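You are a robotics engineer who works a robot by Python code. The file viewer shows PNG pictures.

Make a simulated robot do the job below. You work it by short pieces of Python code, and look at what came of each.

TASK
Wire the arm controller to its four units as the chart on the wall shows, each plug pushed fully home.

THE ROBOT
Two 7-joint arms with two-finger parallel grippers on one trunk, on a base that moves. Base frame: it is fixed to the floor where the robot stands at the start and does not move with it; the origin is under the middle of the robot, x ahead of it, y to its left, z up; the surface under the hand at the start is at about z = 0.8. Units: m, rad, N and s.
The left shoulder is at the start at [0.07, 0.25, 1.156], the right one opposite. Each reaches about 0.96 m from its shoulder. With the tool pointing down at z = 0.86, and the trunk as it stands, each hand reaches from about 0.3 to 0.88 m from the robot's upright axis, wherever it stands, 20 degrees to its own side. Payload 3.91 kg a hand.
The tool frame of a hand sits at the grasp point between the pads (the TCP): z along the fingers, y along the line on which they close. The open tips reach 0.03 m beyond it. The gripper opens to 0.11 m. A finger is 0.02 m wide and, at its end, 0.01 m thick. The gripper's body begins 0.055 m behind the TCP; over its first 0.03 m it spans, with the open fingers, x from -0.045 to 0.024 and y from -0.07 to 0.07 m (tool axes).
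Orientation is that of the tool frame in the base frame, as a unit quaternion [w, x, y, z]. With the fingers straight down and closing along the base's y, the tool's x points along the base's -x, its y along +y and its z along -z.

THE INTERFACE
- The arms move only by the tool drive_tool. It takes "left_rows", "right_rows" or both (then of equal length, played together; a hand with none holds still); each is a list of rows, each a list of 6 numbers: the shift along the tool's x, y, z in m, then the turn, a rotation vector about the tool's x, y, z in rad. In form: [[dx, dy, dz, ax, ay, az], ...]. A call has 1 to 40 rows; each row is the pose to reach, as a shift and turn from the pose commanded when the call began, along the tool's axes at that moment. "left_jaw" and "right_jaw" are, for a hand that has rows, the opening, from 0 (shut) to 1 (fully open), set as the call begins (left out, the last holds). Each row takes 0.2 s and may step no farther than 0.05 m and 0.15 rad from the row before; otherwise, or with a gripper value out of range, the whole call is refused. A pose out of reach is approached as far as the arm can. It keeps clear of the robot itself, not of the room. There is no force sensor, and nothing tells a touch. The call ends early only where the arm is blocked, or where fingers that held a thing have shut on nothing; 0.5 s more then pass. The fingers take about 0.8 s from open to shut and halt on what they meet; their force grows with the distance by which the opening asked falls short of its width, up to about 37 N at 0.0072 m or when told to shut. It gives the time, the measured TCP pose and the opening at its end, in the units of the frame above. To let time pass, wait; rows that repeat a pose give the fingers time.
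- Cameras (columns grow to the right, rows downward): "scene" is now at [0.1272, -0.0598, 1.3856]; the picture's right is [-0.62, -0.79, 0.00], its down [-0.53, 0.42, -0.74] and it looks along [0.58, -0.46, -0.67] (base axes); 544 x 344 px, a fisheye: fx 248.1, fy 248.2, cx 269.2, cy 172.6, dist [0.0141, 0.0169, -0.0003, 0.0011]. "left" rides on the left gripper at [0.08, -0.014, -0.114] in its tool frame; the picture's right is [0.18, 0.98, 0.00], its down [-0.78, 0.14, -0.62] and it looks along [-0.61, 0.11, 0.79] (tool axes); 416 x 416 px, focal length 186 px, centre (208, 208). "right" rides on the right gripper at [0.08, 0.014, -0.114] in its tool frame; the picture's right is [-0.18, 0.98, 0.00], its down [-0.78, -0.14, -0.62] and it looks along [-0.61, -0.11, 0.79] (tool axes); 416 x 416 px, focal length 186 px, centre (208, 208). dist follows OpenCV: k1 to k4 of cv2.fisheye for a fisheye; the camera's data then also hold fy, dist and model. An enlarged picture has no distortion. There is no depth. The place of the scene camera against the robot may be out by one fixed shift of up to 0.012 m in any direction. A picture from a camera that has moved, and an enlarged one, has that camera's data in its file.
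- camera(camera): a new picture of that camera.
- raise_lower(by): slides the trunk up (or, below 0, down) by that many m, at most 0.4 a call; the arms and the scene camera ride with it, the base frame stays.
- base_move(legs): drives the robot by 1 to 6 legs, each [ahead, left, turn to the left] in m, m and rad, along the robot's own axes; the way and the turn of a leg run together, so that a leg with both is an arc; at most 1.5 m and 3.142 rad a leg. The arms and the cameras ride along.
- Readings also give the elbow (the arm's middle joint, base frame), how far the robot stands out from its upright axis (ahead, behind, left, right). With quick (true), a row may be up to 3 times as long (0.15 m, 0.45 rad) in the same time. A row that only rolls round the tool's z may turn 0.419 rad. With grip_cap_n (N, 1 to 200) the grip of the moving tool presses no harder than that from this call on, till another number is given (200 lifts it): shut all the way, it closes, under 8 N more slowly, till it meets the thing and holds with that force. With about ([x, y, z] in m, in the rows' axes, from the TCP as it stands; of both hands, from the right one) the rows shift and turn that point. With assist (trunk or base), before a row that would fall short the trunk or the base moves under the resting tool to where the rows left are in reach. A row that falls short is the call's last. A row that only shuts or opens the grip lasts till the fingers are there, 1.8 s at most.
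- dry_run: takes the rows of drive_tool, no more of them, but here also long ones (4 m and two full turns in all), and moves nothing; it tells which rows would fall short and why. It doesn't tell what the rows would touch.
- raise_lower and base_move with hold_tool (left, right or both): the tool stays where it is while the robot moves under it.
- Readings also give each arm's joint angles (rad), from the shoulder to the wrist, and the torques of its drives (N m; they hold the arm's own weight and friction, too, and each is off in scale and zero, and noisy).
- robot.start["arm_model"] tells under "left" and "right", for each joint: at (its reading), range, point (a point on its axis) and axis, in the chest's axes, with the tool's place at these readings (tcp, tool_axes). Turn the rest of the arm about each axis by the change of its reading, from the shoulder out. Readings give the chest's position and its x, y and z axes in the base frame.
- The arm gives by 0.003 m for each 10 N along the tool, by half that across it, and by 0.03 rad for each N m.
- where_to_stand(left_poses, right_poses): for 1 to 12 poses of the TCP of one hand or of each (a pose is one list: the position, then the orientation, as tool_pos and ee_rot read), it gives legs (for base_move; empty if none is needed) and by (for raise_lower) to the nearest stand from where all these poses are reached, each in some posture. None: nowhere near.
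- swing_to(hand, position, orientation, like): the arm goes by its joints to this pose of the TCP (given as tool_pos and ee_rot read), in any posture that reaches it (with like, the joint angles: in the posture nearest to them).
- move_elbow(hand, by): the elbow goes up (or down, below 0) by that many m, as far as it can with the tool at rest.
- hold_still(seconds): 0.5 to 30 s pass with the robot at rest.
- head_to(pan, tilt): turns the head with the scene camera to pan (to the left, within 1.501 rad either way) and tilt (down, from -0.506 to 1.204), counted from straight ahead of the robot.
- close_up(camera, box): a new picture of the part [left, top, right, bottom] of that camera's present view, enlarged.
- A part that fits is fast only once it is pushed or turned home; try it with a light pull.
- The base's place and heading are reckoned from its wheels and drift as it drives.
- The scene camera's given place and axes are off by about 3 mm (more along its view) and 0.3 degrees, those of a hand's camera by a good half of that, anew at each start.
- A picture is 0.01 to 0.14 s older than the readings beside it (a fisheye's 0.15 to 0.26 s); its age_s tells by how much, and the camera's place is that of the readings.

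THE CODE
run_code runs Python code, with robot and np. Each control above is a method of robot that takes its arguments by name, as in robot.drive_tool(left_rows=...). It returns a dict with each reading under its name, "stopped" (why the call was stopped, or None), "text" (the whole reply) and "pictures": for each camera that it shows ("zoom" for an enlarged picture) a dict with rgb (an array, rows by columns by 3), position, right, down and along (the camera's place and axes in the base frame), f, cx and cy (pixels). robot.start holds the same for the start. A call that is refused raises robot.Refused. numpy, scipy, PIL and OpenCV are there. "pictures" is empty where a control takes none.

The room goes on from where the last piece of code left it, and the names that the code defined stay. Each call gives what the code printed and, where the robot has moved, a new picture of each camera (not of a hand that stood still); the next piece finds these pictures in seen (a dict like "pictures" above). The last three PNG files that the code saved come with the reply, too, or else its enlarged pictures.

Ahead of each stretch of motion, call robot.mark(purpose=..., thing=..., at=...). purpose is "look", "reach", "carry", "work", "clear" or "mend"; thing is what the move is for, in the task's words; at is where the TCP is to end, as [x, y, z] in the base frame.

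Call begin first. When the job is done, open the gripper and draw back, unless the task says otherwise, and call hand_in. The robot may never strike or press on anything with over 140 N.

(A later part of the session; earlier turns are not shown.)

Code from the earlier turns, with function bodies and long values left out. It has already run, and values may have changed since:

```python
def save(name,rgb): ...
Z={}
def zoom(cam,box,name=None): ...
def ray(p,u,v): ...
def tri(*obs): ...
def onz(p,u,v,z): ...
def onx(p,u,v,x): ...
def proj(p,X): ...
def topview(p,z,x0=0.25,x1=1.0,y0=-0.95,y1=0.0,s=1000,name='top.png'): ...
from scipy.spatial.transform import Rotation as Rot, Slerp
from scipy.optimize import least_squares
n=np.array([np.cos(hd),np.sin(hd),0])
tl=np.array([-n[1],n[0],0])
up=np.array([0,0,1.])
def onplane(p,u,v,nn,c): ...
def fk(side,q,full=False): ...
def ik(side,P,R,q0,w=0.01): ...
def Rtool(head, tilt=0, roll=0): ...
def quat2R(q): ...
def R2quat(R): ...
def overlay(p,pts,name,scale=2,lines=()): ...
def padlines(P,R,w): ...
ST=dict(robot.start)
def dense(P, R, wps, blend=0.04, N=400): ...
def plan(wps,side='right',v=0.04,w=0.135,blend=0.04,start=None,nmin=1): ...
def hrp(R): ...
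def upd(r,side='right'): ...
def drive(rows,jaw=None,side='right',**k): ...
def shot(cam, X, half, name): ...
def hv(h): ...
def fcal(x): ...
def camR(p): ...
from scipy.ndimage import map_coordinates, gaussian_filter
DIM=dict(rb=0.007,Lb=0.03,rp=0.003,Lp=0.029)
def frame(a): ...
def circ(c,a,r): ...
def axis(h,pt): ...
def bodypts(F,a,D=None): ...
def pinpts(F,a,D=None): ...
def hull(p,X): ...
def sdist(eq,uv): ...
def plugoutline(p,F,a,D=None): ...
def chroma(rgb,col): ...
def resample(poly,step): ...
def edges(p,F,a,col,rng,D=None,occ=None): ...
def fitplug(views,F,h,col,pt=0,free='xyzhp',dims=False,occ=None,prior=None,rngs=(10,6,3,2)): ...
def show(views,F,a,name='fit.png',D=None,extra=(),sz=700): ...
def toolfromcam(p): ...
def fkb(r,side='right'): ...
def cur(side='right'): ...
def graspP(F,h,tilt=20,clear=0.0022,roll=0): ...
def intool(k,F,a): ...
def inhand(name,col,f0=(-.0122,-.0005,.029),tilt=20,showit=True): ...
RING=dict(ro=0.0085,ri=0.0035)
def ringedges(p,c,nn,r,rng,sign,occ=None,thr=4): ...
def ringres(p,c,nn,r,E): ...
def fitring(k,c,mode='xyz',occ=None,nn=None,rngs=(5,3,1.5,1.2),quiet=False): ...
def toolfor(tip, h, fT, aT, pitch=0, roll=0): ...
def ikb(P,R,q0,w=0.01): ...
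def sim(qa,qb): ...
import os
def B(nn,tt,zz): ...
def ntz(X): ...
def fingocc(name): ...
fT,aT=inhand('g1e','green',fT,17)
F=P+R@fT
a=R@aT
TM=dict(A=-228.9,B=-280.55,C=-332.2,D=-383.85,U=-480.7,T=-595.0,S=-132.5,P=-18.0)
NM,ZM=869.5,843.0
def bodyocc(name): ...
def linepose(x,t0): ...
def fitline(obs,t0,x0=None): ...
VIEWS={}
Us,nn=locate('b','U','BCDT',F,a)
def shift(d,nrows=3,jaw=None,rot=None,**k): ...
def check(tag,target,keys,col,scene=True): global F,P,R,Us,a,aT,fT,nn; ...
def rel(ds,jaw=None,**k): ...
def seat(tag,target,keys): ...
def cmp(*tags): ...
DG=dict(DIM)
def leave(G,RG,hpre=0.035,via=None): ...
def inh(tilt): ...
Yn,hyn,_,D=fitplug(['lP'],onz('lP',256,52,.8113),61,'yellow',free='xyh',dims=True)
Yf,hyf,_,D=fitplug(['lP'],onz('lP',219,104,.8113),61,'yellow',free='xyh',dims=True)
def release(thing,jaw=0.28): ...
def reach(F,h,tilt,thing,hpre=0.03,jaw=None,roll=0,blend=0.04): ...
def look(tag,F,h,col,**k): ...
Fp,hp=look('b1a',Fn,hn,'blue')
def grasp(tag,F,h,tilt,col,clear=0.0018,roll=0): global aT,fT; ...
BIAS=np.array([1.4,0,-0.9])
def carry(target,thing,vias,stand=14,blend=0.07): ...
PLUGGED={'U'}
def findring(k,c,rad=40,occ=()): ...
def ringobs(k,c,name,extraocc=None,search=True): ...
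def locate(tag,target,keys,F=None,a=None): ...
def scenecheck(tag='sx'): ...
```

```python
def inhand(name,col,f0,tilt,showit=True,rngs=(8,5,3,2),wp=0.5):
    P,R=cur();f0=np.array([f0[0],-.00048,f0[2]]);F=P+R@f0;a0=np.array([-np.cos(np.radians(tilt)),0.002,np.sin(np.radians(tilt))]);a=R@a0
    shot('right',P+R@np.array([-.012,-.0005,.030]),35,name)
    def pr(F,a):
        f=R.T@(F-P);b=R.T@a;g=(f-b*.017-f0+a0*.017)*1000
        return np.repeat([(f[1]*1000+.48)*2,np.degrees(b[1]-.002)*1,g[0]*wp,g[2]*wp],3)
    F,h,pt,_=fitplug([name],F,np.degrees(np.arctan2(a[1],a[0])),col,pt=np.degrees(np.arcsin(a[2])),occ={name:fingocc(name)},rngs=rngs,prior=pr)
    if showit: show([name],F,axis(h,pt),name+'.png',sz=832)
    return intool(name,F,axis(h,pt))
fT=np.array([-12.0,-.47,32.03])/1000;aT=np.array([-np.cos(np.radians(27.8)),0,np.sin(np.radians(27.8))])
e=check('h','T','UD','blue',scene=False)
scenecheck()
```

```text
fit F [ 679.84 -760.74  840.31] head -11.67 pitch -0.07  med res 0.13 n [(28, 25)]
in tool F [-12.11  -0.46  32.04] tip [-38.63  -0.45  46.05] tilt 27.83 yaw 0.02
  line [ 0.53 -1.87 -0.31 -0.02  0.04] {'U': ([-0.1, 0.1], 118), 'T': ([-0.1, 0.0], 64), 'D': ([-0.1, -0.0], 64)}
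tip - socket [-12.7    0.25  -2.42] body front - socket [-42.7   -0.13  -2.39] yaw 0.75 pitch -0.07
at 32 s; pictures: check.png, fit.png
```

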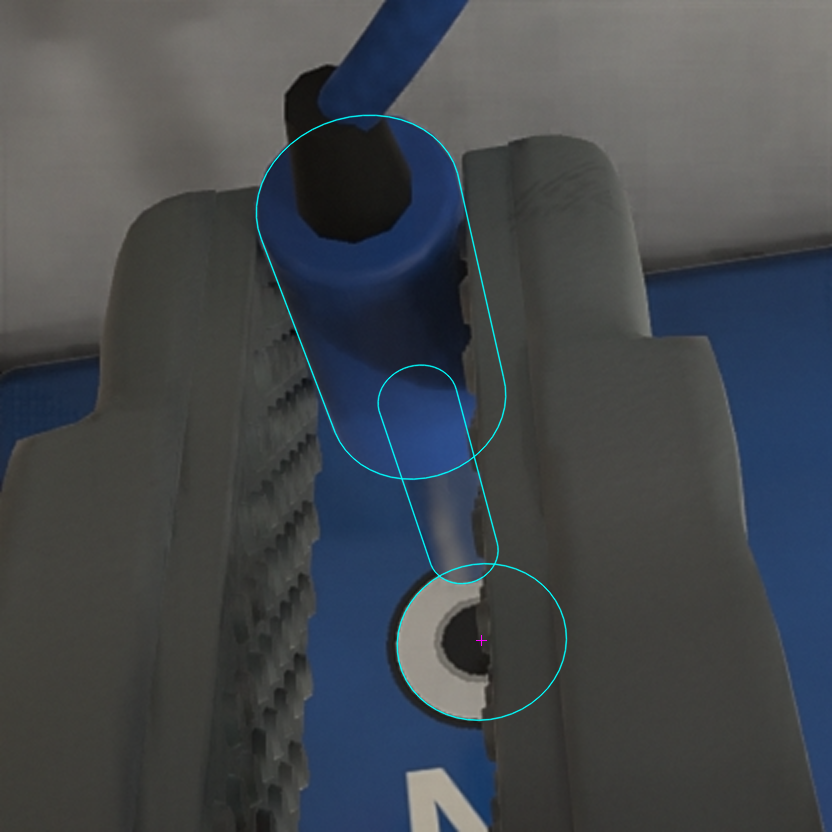

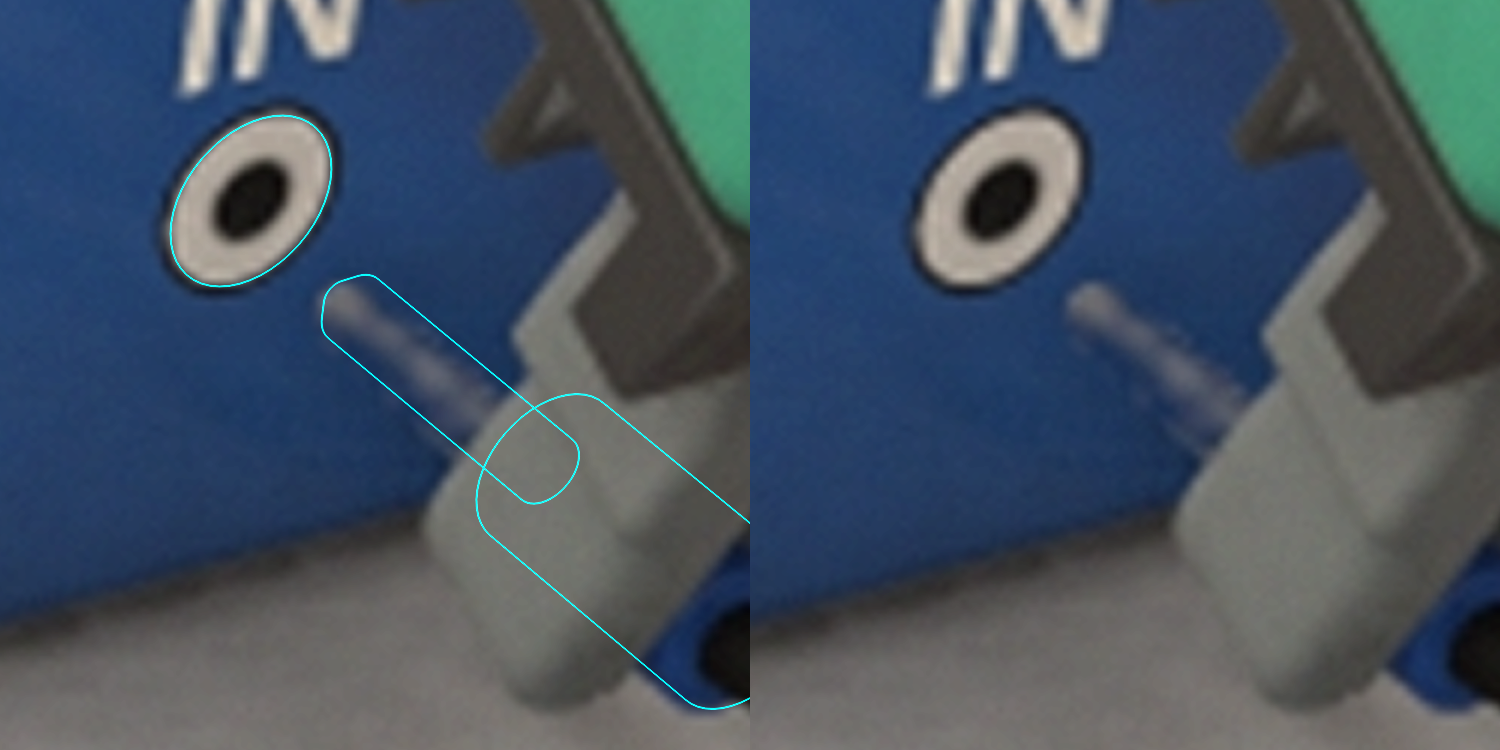

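```python
def enter(thing,e,bias,depth=7):
    P,R=cur();err=e-np.array(bias);tipw=P+R@(fT+aT*DIM['Lp']);aw=R@aT
    robot.mark(purpose='work',thing=thing,at=(P+n*(DIM['Lp']-err[0]/1000)).tolist())
    rot=np.cross(aw,nn);gap=-err[0];rows=[]
    for s,fw in [(.6,gap*.3),(1,gap*.6),(1,gap-1),(1,gap+depth/2-.5),(1,gap+depth)]:
        Q=Rot.from_rotvec(rot*s).as_matrix();Pn=tipw+B(fw,-err[1]*s,-err[2]*s)+Q@(P-tipw)
        rows.append([*(R.T@(Pn-P)).tolist(),*(R.T@rot*s).tolist()])
    drive(rows)
fT0,aT0=fT.copy(),aT.copy()
enter('blue plug into the belt drive socket',e,[0.5,0,-0.4])
e=check('i','T','UD','blue')
```

```text
t 33.1 stopped None P [ 0.6757 -0.759   0.8652] head,tilt,roll [-12.88  27.56   0.31] w 0.0128
   q [0.808, 0.939, -0.279, 0.84, 0.944, -1.223, -0.225] tau [24.42, 17.88, 10.92, 7.27, 0.3, 0.96, 0.05] elbow [0.2556, -0.5704, 1.0037] chest [0.0058, -0.0031, 1.1562]
fit F [ 699.63 -764.69  842.88] head -12.95 pitch -1.06  med res 0.25 n [(46, 24)]
in tool F [-11.44  -0.38  31.16] tip [-37.77  -0.42  45.53] tilt 28.62 yaw -0.07
  line [ 1.21 -1.77 -0.59 -0.07  0.09] {'U': ([0.1, -0.1], 131), 'T': ([0.0, -0.1], 65)}
tip - socket [ 6.8  -0.14 -0.09] body front - socket [-23.2    0.15   0.47] yaw -0.49 pitch -1.06
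at 33 s; pictures: scene, right, check.png
```

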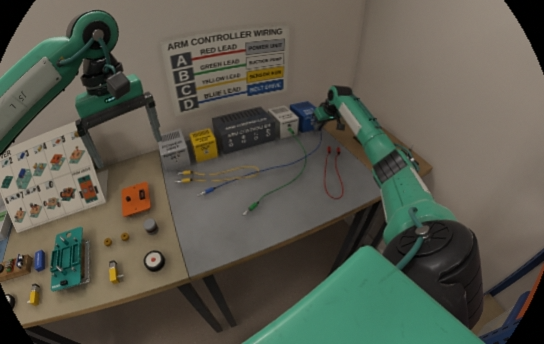

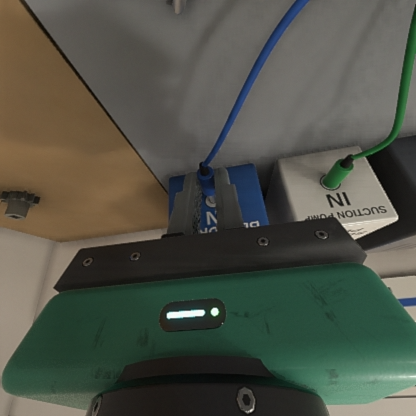

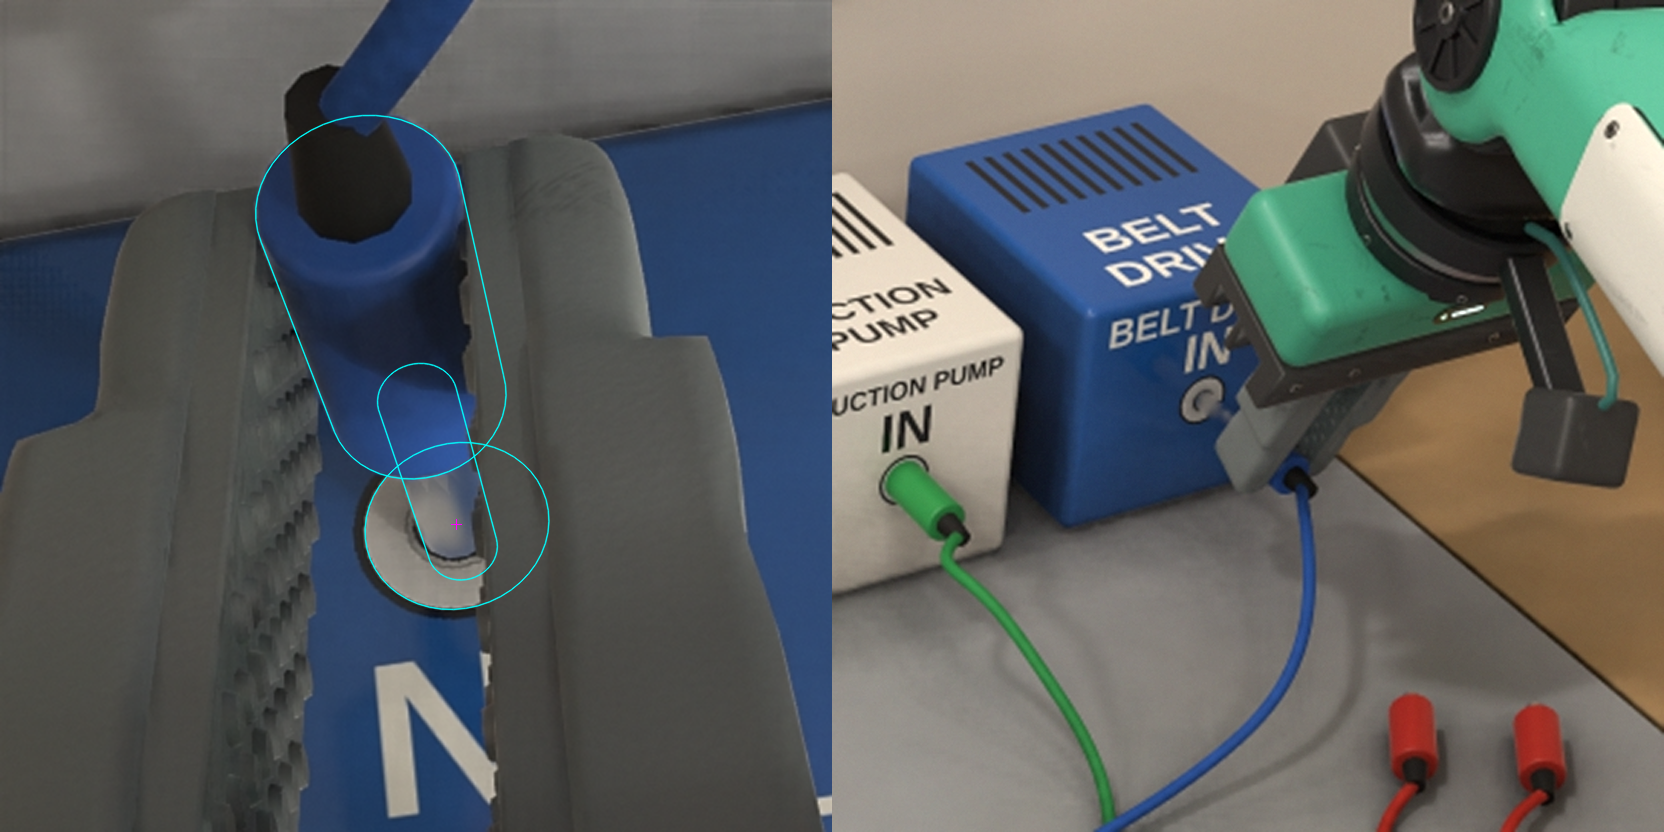

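```python
def home(tag,target,keys,togo,over=4.5):
    tot=togo+over;m=max(3,int(np.ceil(tot/5)))
    s=np.cumsum([min(1,(m-i)/2.5) for i in range(m)]);s=s/s[-1]*tot
    rel([(x,0,0) for x in s])
    return seat(tag,target,keys)
def tug(tag,target,keys,pull=4.5):
    push=(ST['right_joint torques'][5]-0.35)/0.21
    back=(push+pull)/2.85;print('push about',round(push,1),'N; back',round(back,1))
    rel([(-back*.6,0,0),(-back,0,0)])
    return seat(tag,target,keys)
d=home('j','T','UD',23.2)
if d[0]>-0.5: tug('k','T','UD');cmp('j','k')
else: cmp('j')
```

```text
t 34.5 stopped None P [ 0.6992 -0.764   0.866 ] head,tilt,roll [-12.77  26.93   0.54] w 0.0128
   q [0.958, 0.871, -0.323, 0.644, 0.894, -1.204, -0.311] tau [30.77, 12.27, 10.56, 9.9, 0.68, 3.93, 0.13] elbow [0.2923, -0.5525, 1.0221] chest [0.0025, -0.0023, 1.1552]
  line [ 2.06 -1.41  0.25 -0.01  0.  ] {'U': ([0.2, -0.3], 120)}
grip point - socket [ 0.69 -0.04 -0.32]
push about 17.0 N; back 7.6
t 35.2 stopped None P [ 0.6991 -0.764   0.8649] head,tilt,roll [-13.05  27.81   0.28] w 0.0128
   q [0.916, 0.887, -0.311, 0.705, 0.901, -1.199, -0.279] tau [25.4, 13.25, 8.95, 8.22, 0.79, 0.29, -0.03] elbow [0.2848, -0.5563, 1.0143] chest [0.0052, -0.0037, 1.1553]
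  line [ 2.24 -1.94 -0.27 -0.02 -0.  ] {'U': ([0.3, -0.4], 107)}
grip point - socket [ 0.76  0.24 -0.56]
at 35 s; pictures: scene, right, cmp.png
```

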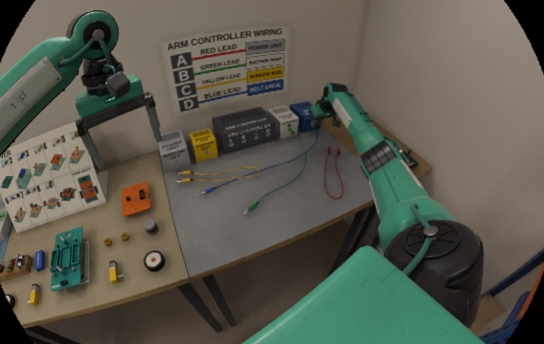

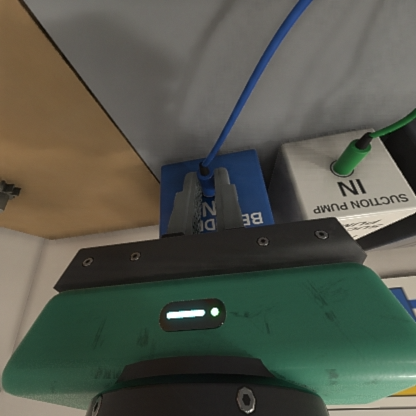

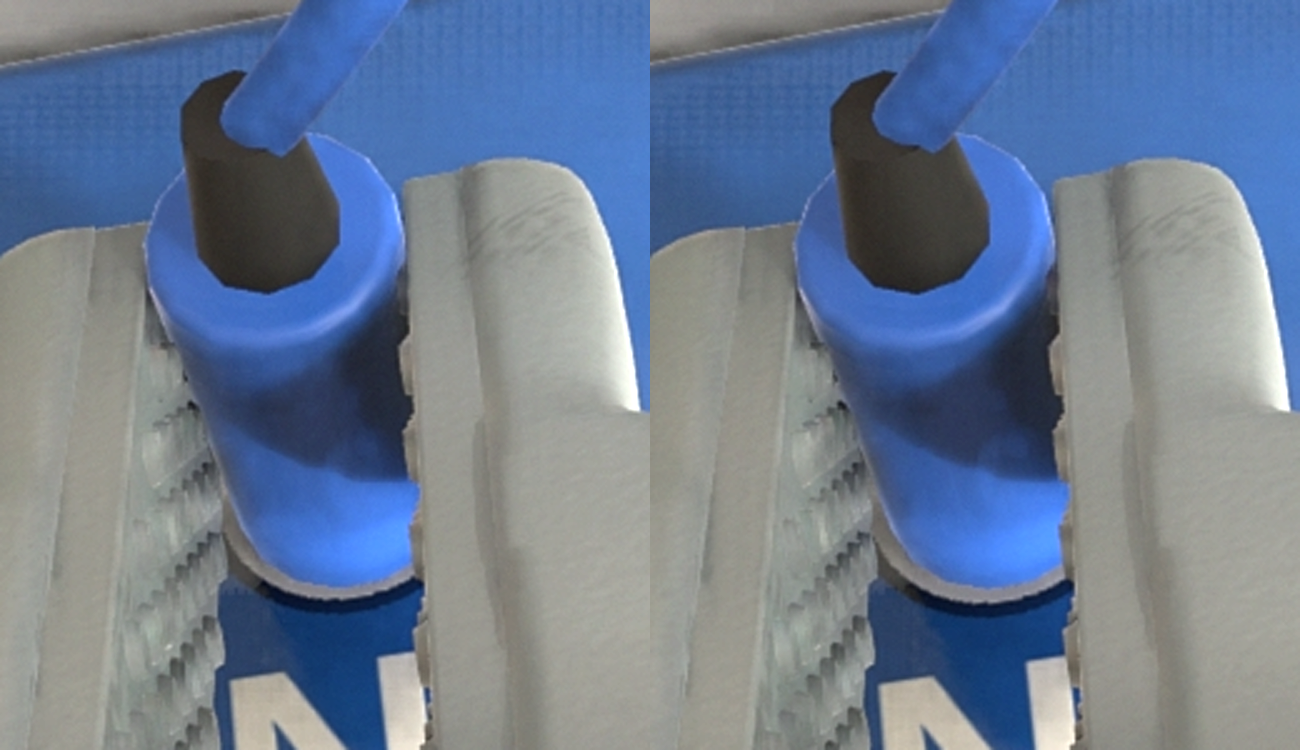

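```python
rel([(-2,0,0)]);seat('k','T','UD');cmp('j','k')
shot('left',[0.63,-0.25,0.812],35,'lb')
shot('scene',[0.62,-0.45,0.812],110,'wide');os.remove('wide.png');topview('wide',0.808)
```

```text
t 35.6 stopped None P [ 0.6986 -0.7625  0.8646] head,tilt,roll [-13.14  28.19   0.16] w 0.0128
   q [0.906, 0.89, -0.305, 0.717, 0.906, -1.194, -0.274] tau [23.04, 15.13, 8.66, 6.41, 0.52, -0.83, 0.08] elbow [0.283, -0.5554, 1.0133] chest [0.0066, -0.0041, 1.1557]
  line [ 1.96 -0.52 -0.52 -0.02 -0.01] {'U': ([0.2, -0.3], 129)}
grip point - socket [ 0.4   0.07 -0.38]
at 36 s; pictures: scene, cmp.png, lb.png, top.png
```

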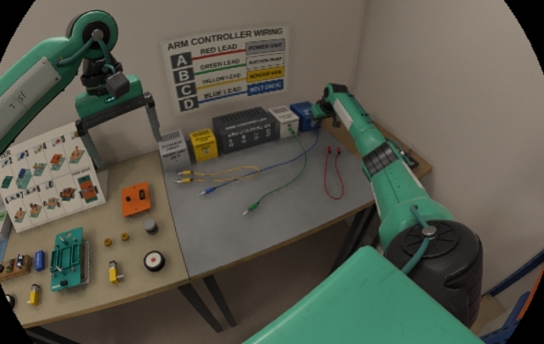

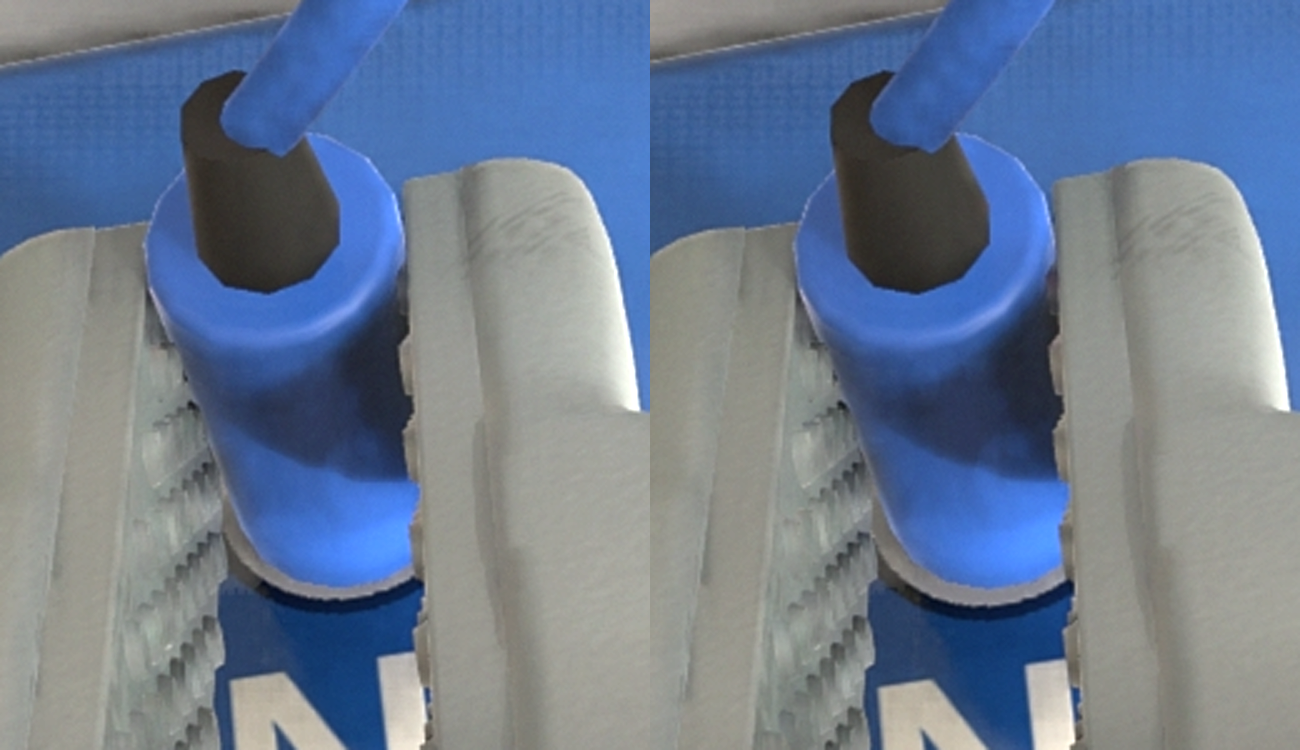

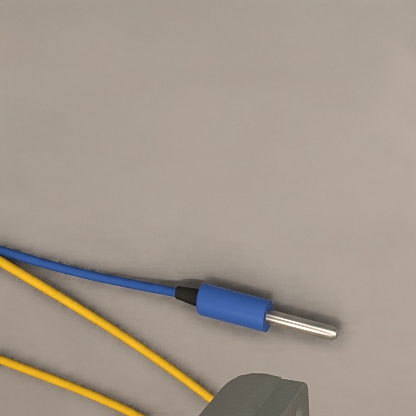

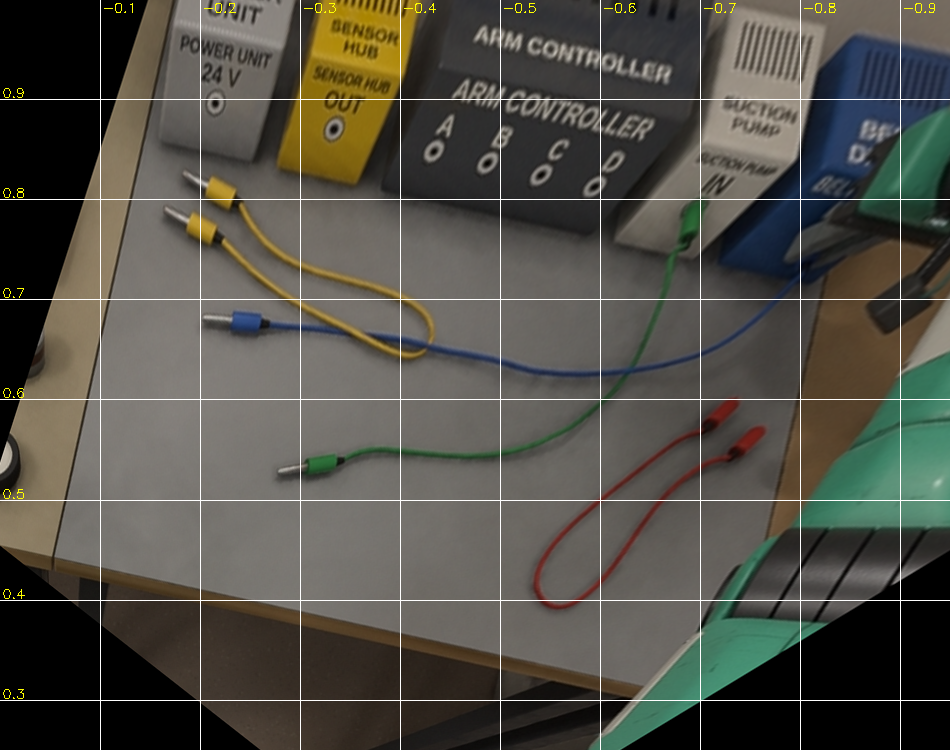

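```python
Ff,hf,_,_=fitplug(['lb'],onz('lb',267,315,.8113),88,'blue',free='xyh')
rel([(3,0,0)]);PLUGGED.add('T')
release('blue plug in the belt drive')
reach(Ff,hf,22,'blue lead, second plug')
shot('scene',B(NM,-540,ZM),16,'doneT')
Fp,hp=look('b2a',Ff,hf,'blue')
```

```text
fit F [ 673.41 -229.27  811.3 ] head 84.22 pitch 0.0  med res 0.44 n [(82, 42)]
t 36.3 stopped None P [ 0.6981 -0.7635  0.8646] head,tilt,roll [-13.01  27.87   0.36] w 0.0128
   q [0.92, 0.885, -0.309, 0.698, 0.902, -1.196, -0.284] tau [24.2, 15.02, 9.14, 7.34, 0.57, 0.09, 0.11] elbow [0.2856, -0.555, 1.0151] chest [0.0057, -0.0034, 1.156]
t 38.2 stopped None P [ 0.6656 -0.7549  0.9066] head,tilt,roll [-12.91  27.83   0.29] w 0.0307
   q [0.791, 0.984, -0.253, 0.948, 0.953, -1.3, -0.171] tau [21.5, 17.47, 10.16, 5.83, 0.4, 0.28, -0.02] elbow [0.2414, -0.5839, 1.0118] chest [0.0049, -0.0022, 1.1555]
t 41.7 stopped None P [ 0.6675 -0.2497  0.862 ] head,tilt,roll [84.36 21.7   0.05] w 0.0307
   q [0.834, 0.599, -0.639, 1.456, 1.218, -1.658, -0.948] tau [26.76, 5.63, 11.26, 4.98, 0.56, 0.07, 0.09] elbow [0.3309, -0.4648, 0.9396] chest [0.0048, -0.0012, 1.1557]
fit F [ 673.8  -231.34  811.3 ] head 84.39 pitch 0.0  med res 0.4 n [(191, 84)]
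fit F [ 674.24 -229.43  809.6 ] head 84.38 pitch 0.0  med res 0.22 n [(188, 82)]
at 42 s; pictures: scene, right, doneT.png, b2a.png
```

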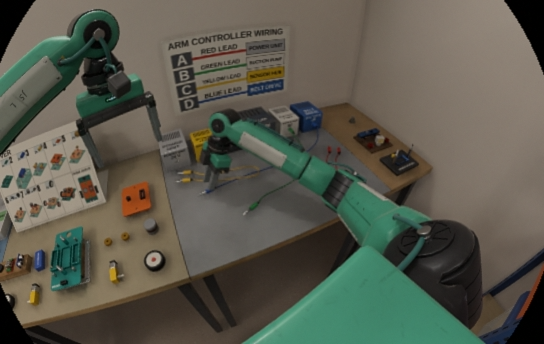

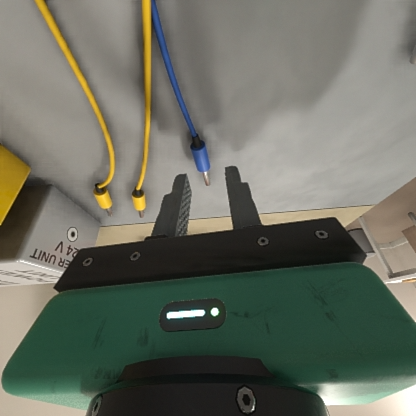

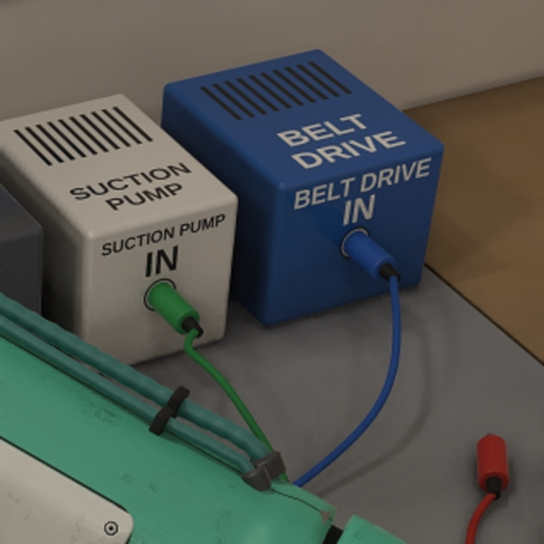

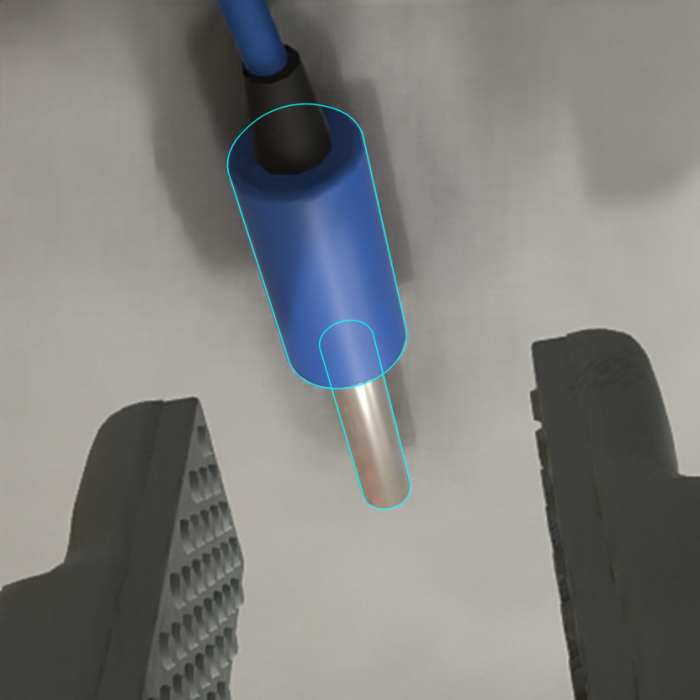

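```python
shot('right',(Yn+Yf)/2,40,'rY');shot('right',B(NM,-20,860),50,'rP');os.remove('rY.png');os.remove('rP.png')
grasp('b2c',Fp,hp,22,'blue')
assert 0.011<ST['right_gripper_width']<0.0145 and abs(fT[0]+.012)<.003 and abs(fT[2]-.0297)<.003
carry('D','blue lead, second plug, to socket D',lambda P,Pe:[(P+[0.01,-0.02,0.075],80),(B(760,-270,905),25),(Pe-n*0.035+up*0.015,-11)],blend=0.05)
e=check('l','D','ABCU','blue')
```

```text
t 42.6 stopped None P [ 0.6719 -0.2521  0.8311] head,tilt,roll [84.29 22.25  0.01] w 0.0307
   q [0.806, 0.588, -0.646, 1.41, 1.203, -1.609, -0.995] tau [26.52, 6.21, 12.17, 4.77, 0.41, 0.18, 0.03] elbow [0.3292, -0.4633, 0.932] chest [0.005, -0.0012, 1.1556]
t 43.2 stopped None P [ 0.6723 -0.2526  0.8314] head,tilt,roll [84.3  22.31  0.07] w 0.0124
   q [0.806, 0.588, -0.646, 1.408, 1.204, -1.611, -0.997] tau [25.97, 6.44, 11.6, 5.45, 0.47, 0.09, 0.16] elbow [0.3252, -0.4614, 0.9349] chest [0.005, -0.0012, 1.1556]
fit F [ 675.01 -229.94  808.62] head 84.17 pitch -0.17  med res 0.23 n [(51, 37)]
in tool F [-12.41  -0.49  29.76] tip [-40.13  -0.56  41.23] tilt 22.48 yaw -0.13
t 46.9 stopped None P [ 0.7029 -0.5484  0.8674] head,tilt,roll [-12.39  22.74  -0.46] w 0.0123
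   q [0.716, 0.812, -0.363, 1.321, 0.773, -1.464, 0.26] tau [23.17, 13.84, 11.79, 5.68, -0.04, 0.37, 0.09] elbow [0.2679, -0.5356, 0.9573] chest [0.0052, -0.002, 1.1554]
fit F [ 725.19 -554.    844.85] head -12.55 pitch 0.16  med res 0.24 n [(49, 26)]
in tool F [-12.47  -0.47  29.72] tip [-40.17  -0.56  41.24] tilt 22.58 yaw -0.16
  line [-0.24 -1.31  0.23 -0.08 -0.06] {'A': ([0.1, -0.0], 182), 'C': ([0.0, 0.0], 176), 'B': ([-0.1, 0.0], 186), 'D': ([-0.4, 0.0], 53), 'U': ([0.2, 0.2], 99)}
tip - socket [-12.03  -0.27   1.7 ] body front - socket [-42.03  -0.19   1.62] yaw -0.07 pitch 0.16
at 47 s; pictures: scene, right, b2c.png, check.png
```

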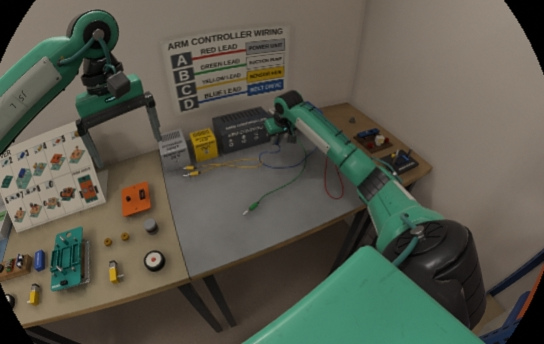

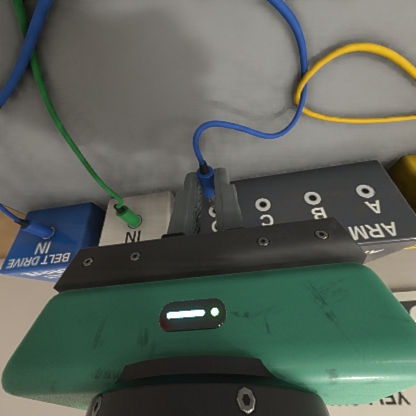

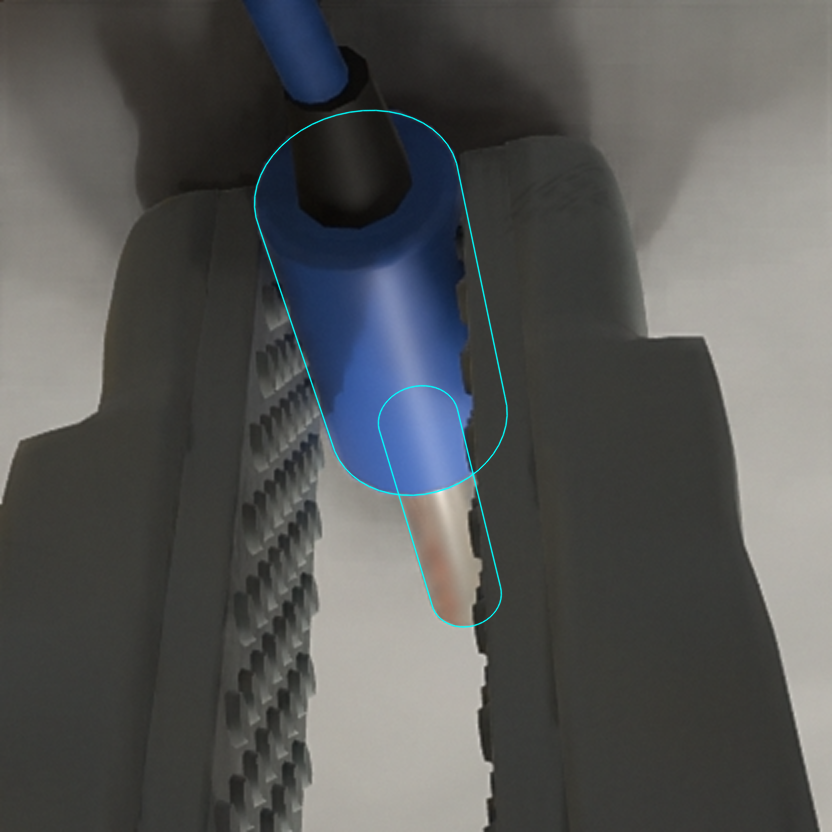

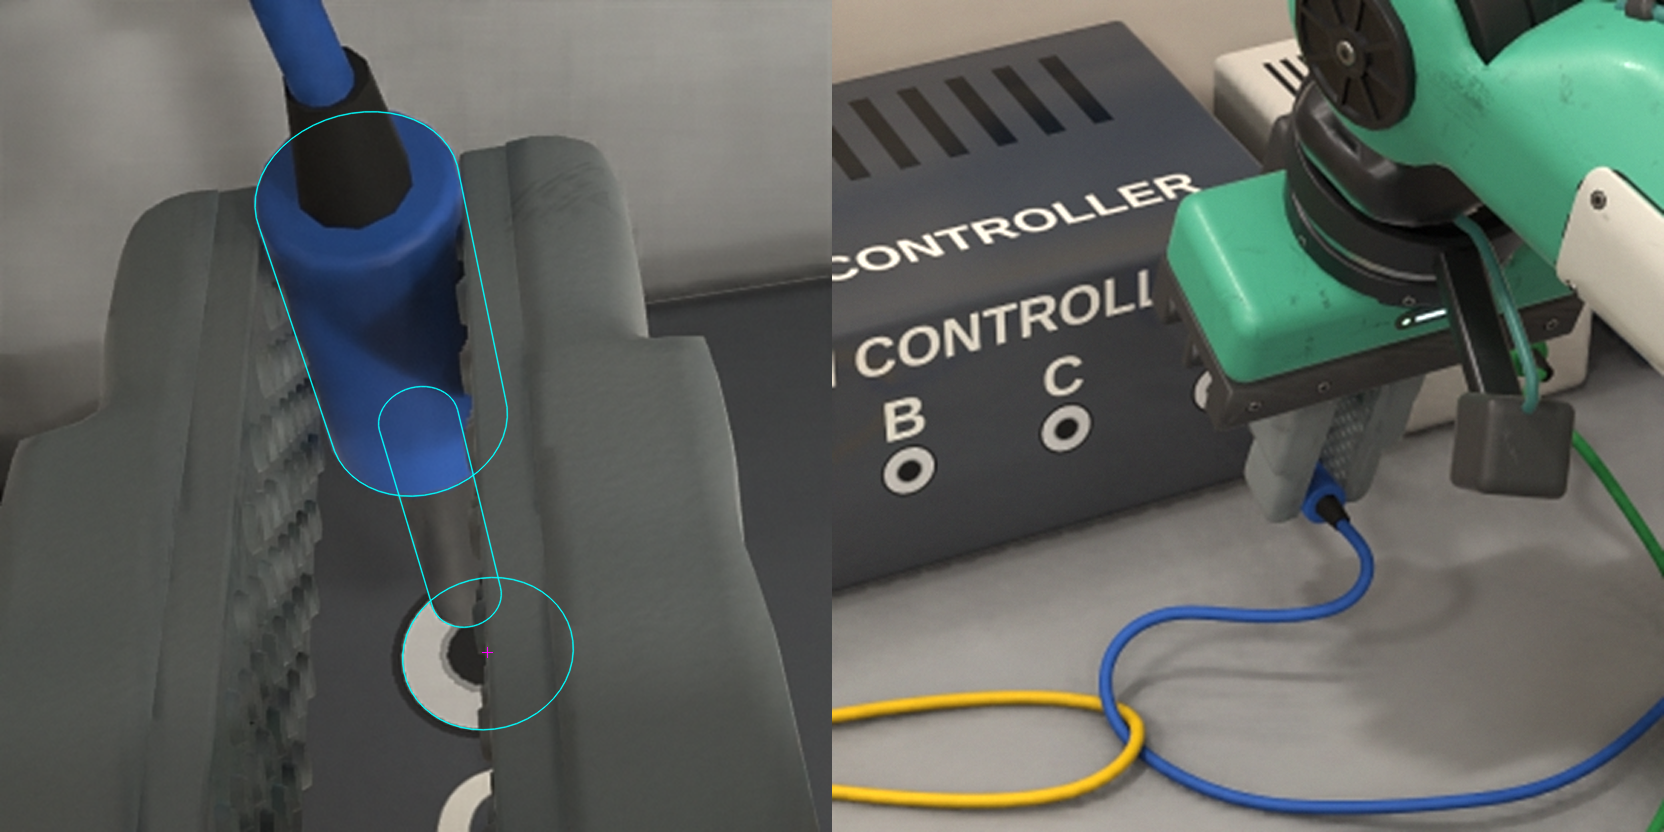

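```python
def tug(tag,target,keys,pull=5.5,free=0.4):
    push=(ST['right_joint torques'][5]-free)/0.21
    back=(push+pull)/2.8;print('push about',round(push,1),'N; back',round(back,1))
    rel([(-back*.6,0,0),(-back,0,0)])
    return seat(tag,target,keys)
def plugin(tag,thing,target,keys,bias,depth=7):
    global fT0,aT0
    fT0,aT0=fT.copy(),aT.copy();free=ST['right_joint torques'][5]
    enter(thing,e,bias,depth)
    d=seat(tag+'1',target,keys)-bias
    if abs(d[0]+DIM['Lp']*1000-depth)>2.5 or ST['right_joint torques'][5]-free>1.5:
        cmp(tag+'1');print('ENTRY DOUBTFUL');return
    d=home(tag+'2',target,keys,-d[0])-bias
    if d[0]<-1: cmp(tag+'1',tag+'2');print('NOT FLUSH');return
    tug(tag+'3',target,keys,free=free);cmp(tag+'1',tag+'2',tag+'3')
plugin('m','blue plug into socket D','D','ABCU',np.array([0.7,0,-0.45]))
shot('left',(Yn+Yf)/2,35,'lY');shot('scene',(Yn+Yf)/2,22,'sY')
```

```text
t 48.2 stopped None P [ 0.7243 -0.5526  0.8666] head,tilt,roll [-12.2   22.63   0.14] w 0.0123
   q [0.775, 0.775, -0.38, 1.22, 0.763, -1.443, 0.215] tau [24.9, 11.59, 11.09, 6.09, 0.16, 0.33, -0.03] elbow [0.288, -0.5261, 0.9596] chest [0.0055, -0.002, 1.1553]
  line [ 1.33 -0.47  1.45 -0.17  0.38] {'A': ([-0.3, 0.0], 120), 'C': ([-0.1, -0.0], 187), 'B': ([0.2, -0.0], 191), 'D': ([-0.1, -0.1], 69), 'U': ([0.1, -0.0], 108)}
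grip point - socket [-21.79  -0.16  -0.51]
t 49.6 stopped None P [ 0.7463 -0.5579  0.8656] head,tilt,roll [-12.28  21.81   0.23] w 0.0123
   q [0.86, 0.726, -0.408, 1.086, 0.742, -1.428, 0.161] tau [31.36, 9.97, 11.73, 6.73, -0.47, 3.33, -0.04] elbow [0.3138, -0.5135, 0.9706] chest [0.0019, -0.0017, 1.1552]
  line [ 0.83 -0.95 -0.11 -0.1   0.13] {'A': ([0.2, -0.1], 144), 'C': ([-0.1, 0.0], 207), 'B': ([0.1, -0.0], 218), 'U': ([0.1, 0.1], 118)}
grip point - socket [ 0.93 -0.12 -0.28]
push about 14.1 N; back 7.0
t 50.3 stopped None P [ 0.7456 -0.5576  0.8648] head,tilt,roll [-12.16  22.76   0.09] w 0.0124
   q [0.84, 0.738, -0.4, 1.119, 0.74, -1.419, 0.175] tau [25.07, 9.3, 10.07, 7.52, 0.6, -0.14, 0.03] elbow [0.3078, -0.5151, 0.9682] chest [0.0066, -0.002, 1.1555]
  line [ 0.48 -0.88 -0.29 -0.    0.04] {'A': ([0.3, -0.0], 198), 'C': ([-0.1, 0.0], 211), 'B': ([-0.0, 0.0], 225), 'U': ([0.1, 0.1], 119)}
grip point - socket [ 0.98 -0.08 -0.55]
at 50 s; pictures: scene, right, cmp.png, lY.png, sY.png
```

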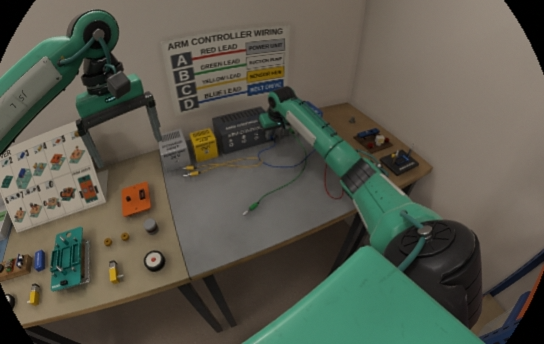

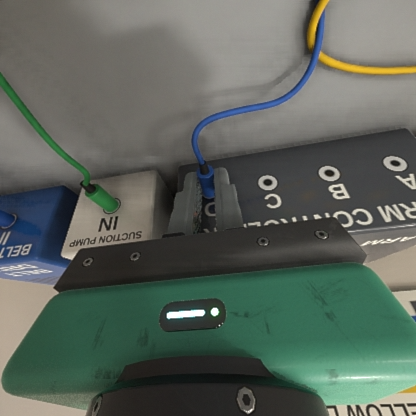

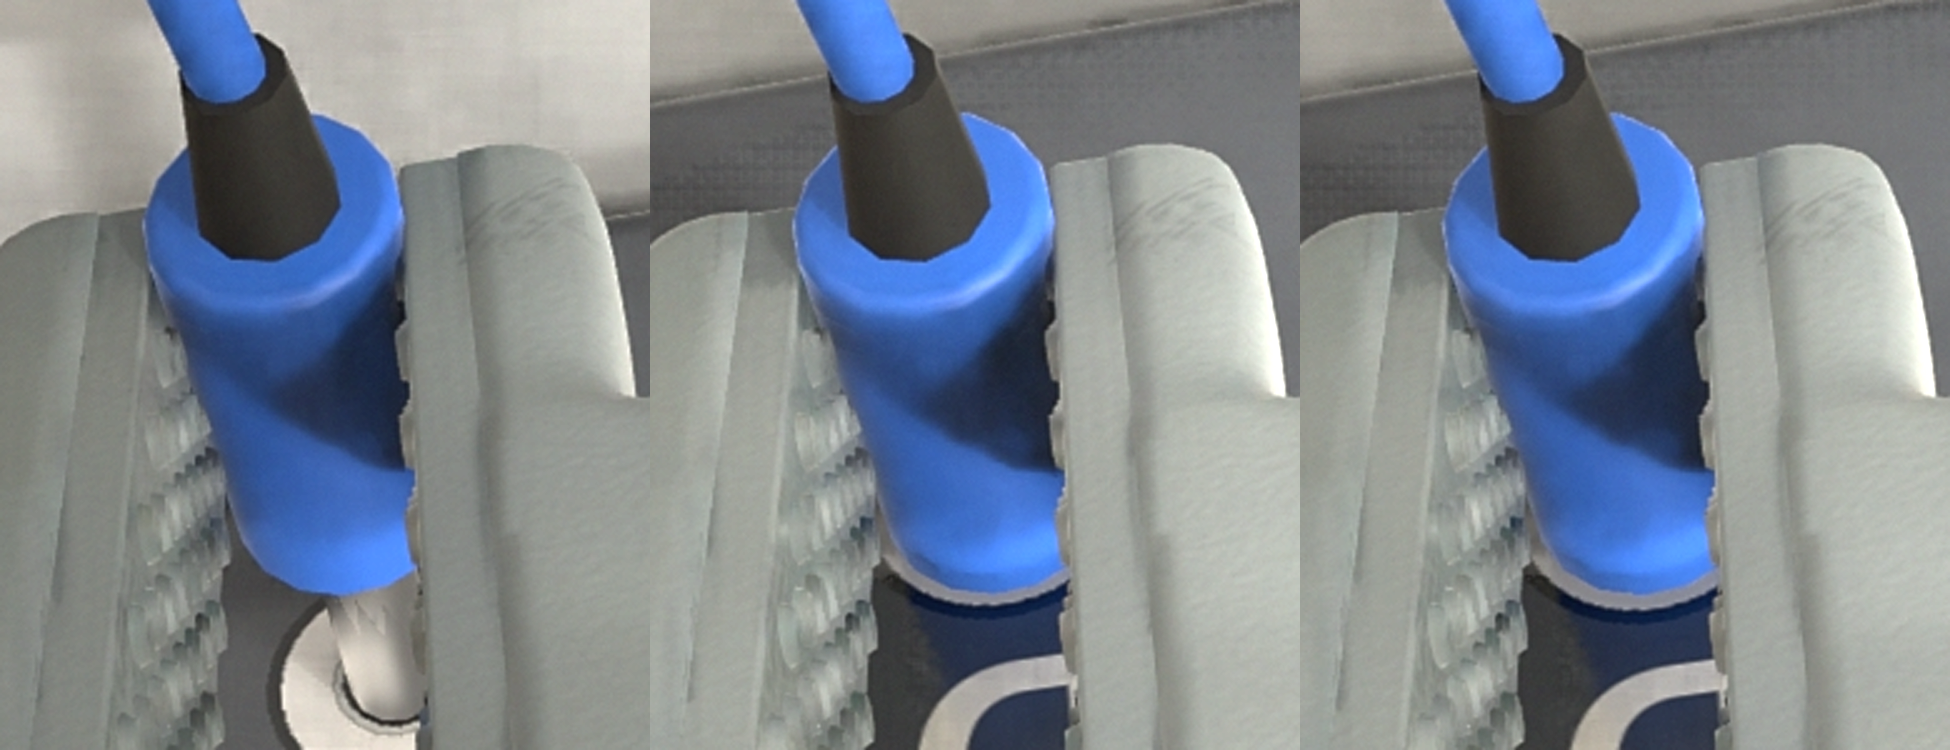

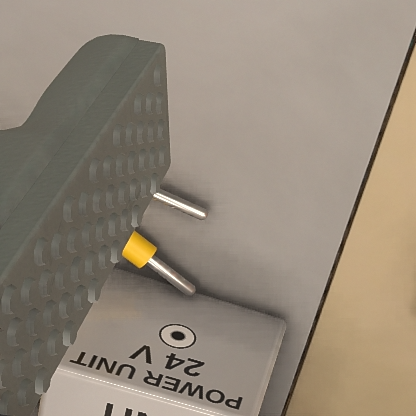

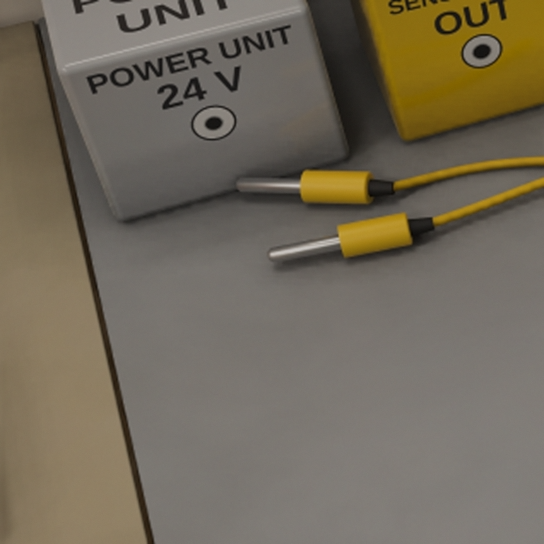

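```python
shot('scene',B(800,-150,812),38,'sY2');overlay('sY2',[],'sY2.png')
Yf_s,hyf_s,_,D=fitplug(['sY'],onz('sY',302,186,.8113),58,'yellow',free='xyh',dims=True)
Yn_s,hyn_s,_,D=fitplug(['sY'],onz('sY',342,242,.8113),72,'yellow',free='xyh',dims=True)
print(ntz(Yf_s),ntz(Yn_s),'tips',ntz(Yf_s+hv(hyf_s)*.03),ntz(Yn_s+hv(hyn_s)*.03))
print('left tips',ntz(onz('lY',207,215.5,.8113)),ntz(onz('lY',194,292,.8113)),ntz(onz('lY',150,260,.8113)))
for nm,uv in dict(Pb1=(117,221),Pb2=(349,158),Sb1=(403,143)).items(): print(nm,ntz(onz('sY',*uv,.8043)),ntz(onplane('sY',*uv,n,0.874)))
print(ntz(onz('sY',213.5,123,.843)),ntz(onz('sY',481,51,.843)))
save('two.png',np.hstack([overlay(k,[],None,2) for k in('rY','rP')]))
shot('scene',[0.62,-0.45,0.812],110,'wide');os.remove('wide.png');topview('wide',0.808)
```

```text
fit F [ 827.09 -228.63  811.3 ] head 50.01 pitch 0.0 [ 6.77 27.98  3.06 29.48] med res 0.03 n [(85, 62)]
fit F [ 784.72 -225.38  811.3 ] head 71.34 pitch 0.0 [ 6.73 27.64  2.36 28.92] med res 0.3 n [(88, 70)]
[856.8945 -45.6931 811.3   ] [814.8084 -51.6172 811.3   ] tips [870.7874 -19.1039 811.3   ] [818.0783 -21.7959 811.3   ]
left tips [815.8122 -22.6509 811.3   ] [866.0473 -19.4987 811.3   ] [854.1638 -44.3699 811.3   ]
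Pb1 [877.6604  31.0521 804.3   ] [874.      30.7457 807.1797]
Pb2 [876.419  -66.7998 804.3   ] [874.     -66.6814 806.2063]
Sb1 [876.3478 -90.6361 804.3   ] [874.     -90.4452 806.1503]
[874.4878 -18.2096 843.    ] [ 874.6215 -132.1318  843.    ]
at 50 s; pictures: sY2.png, two.png, top.png
```

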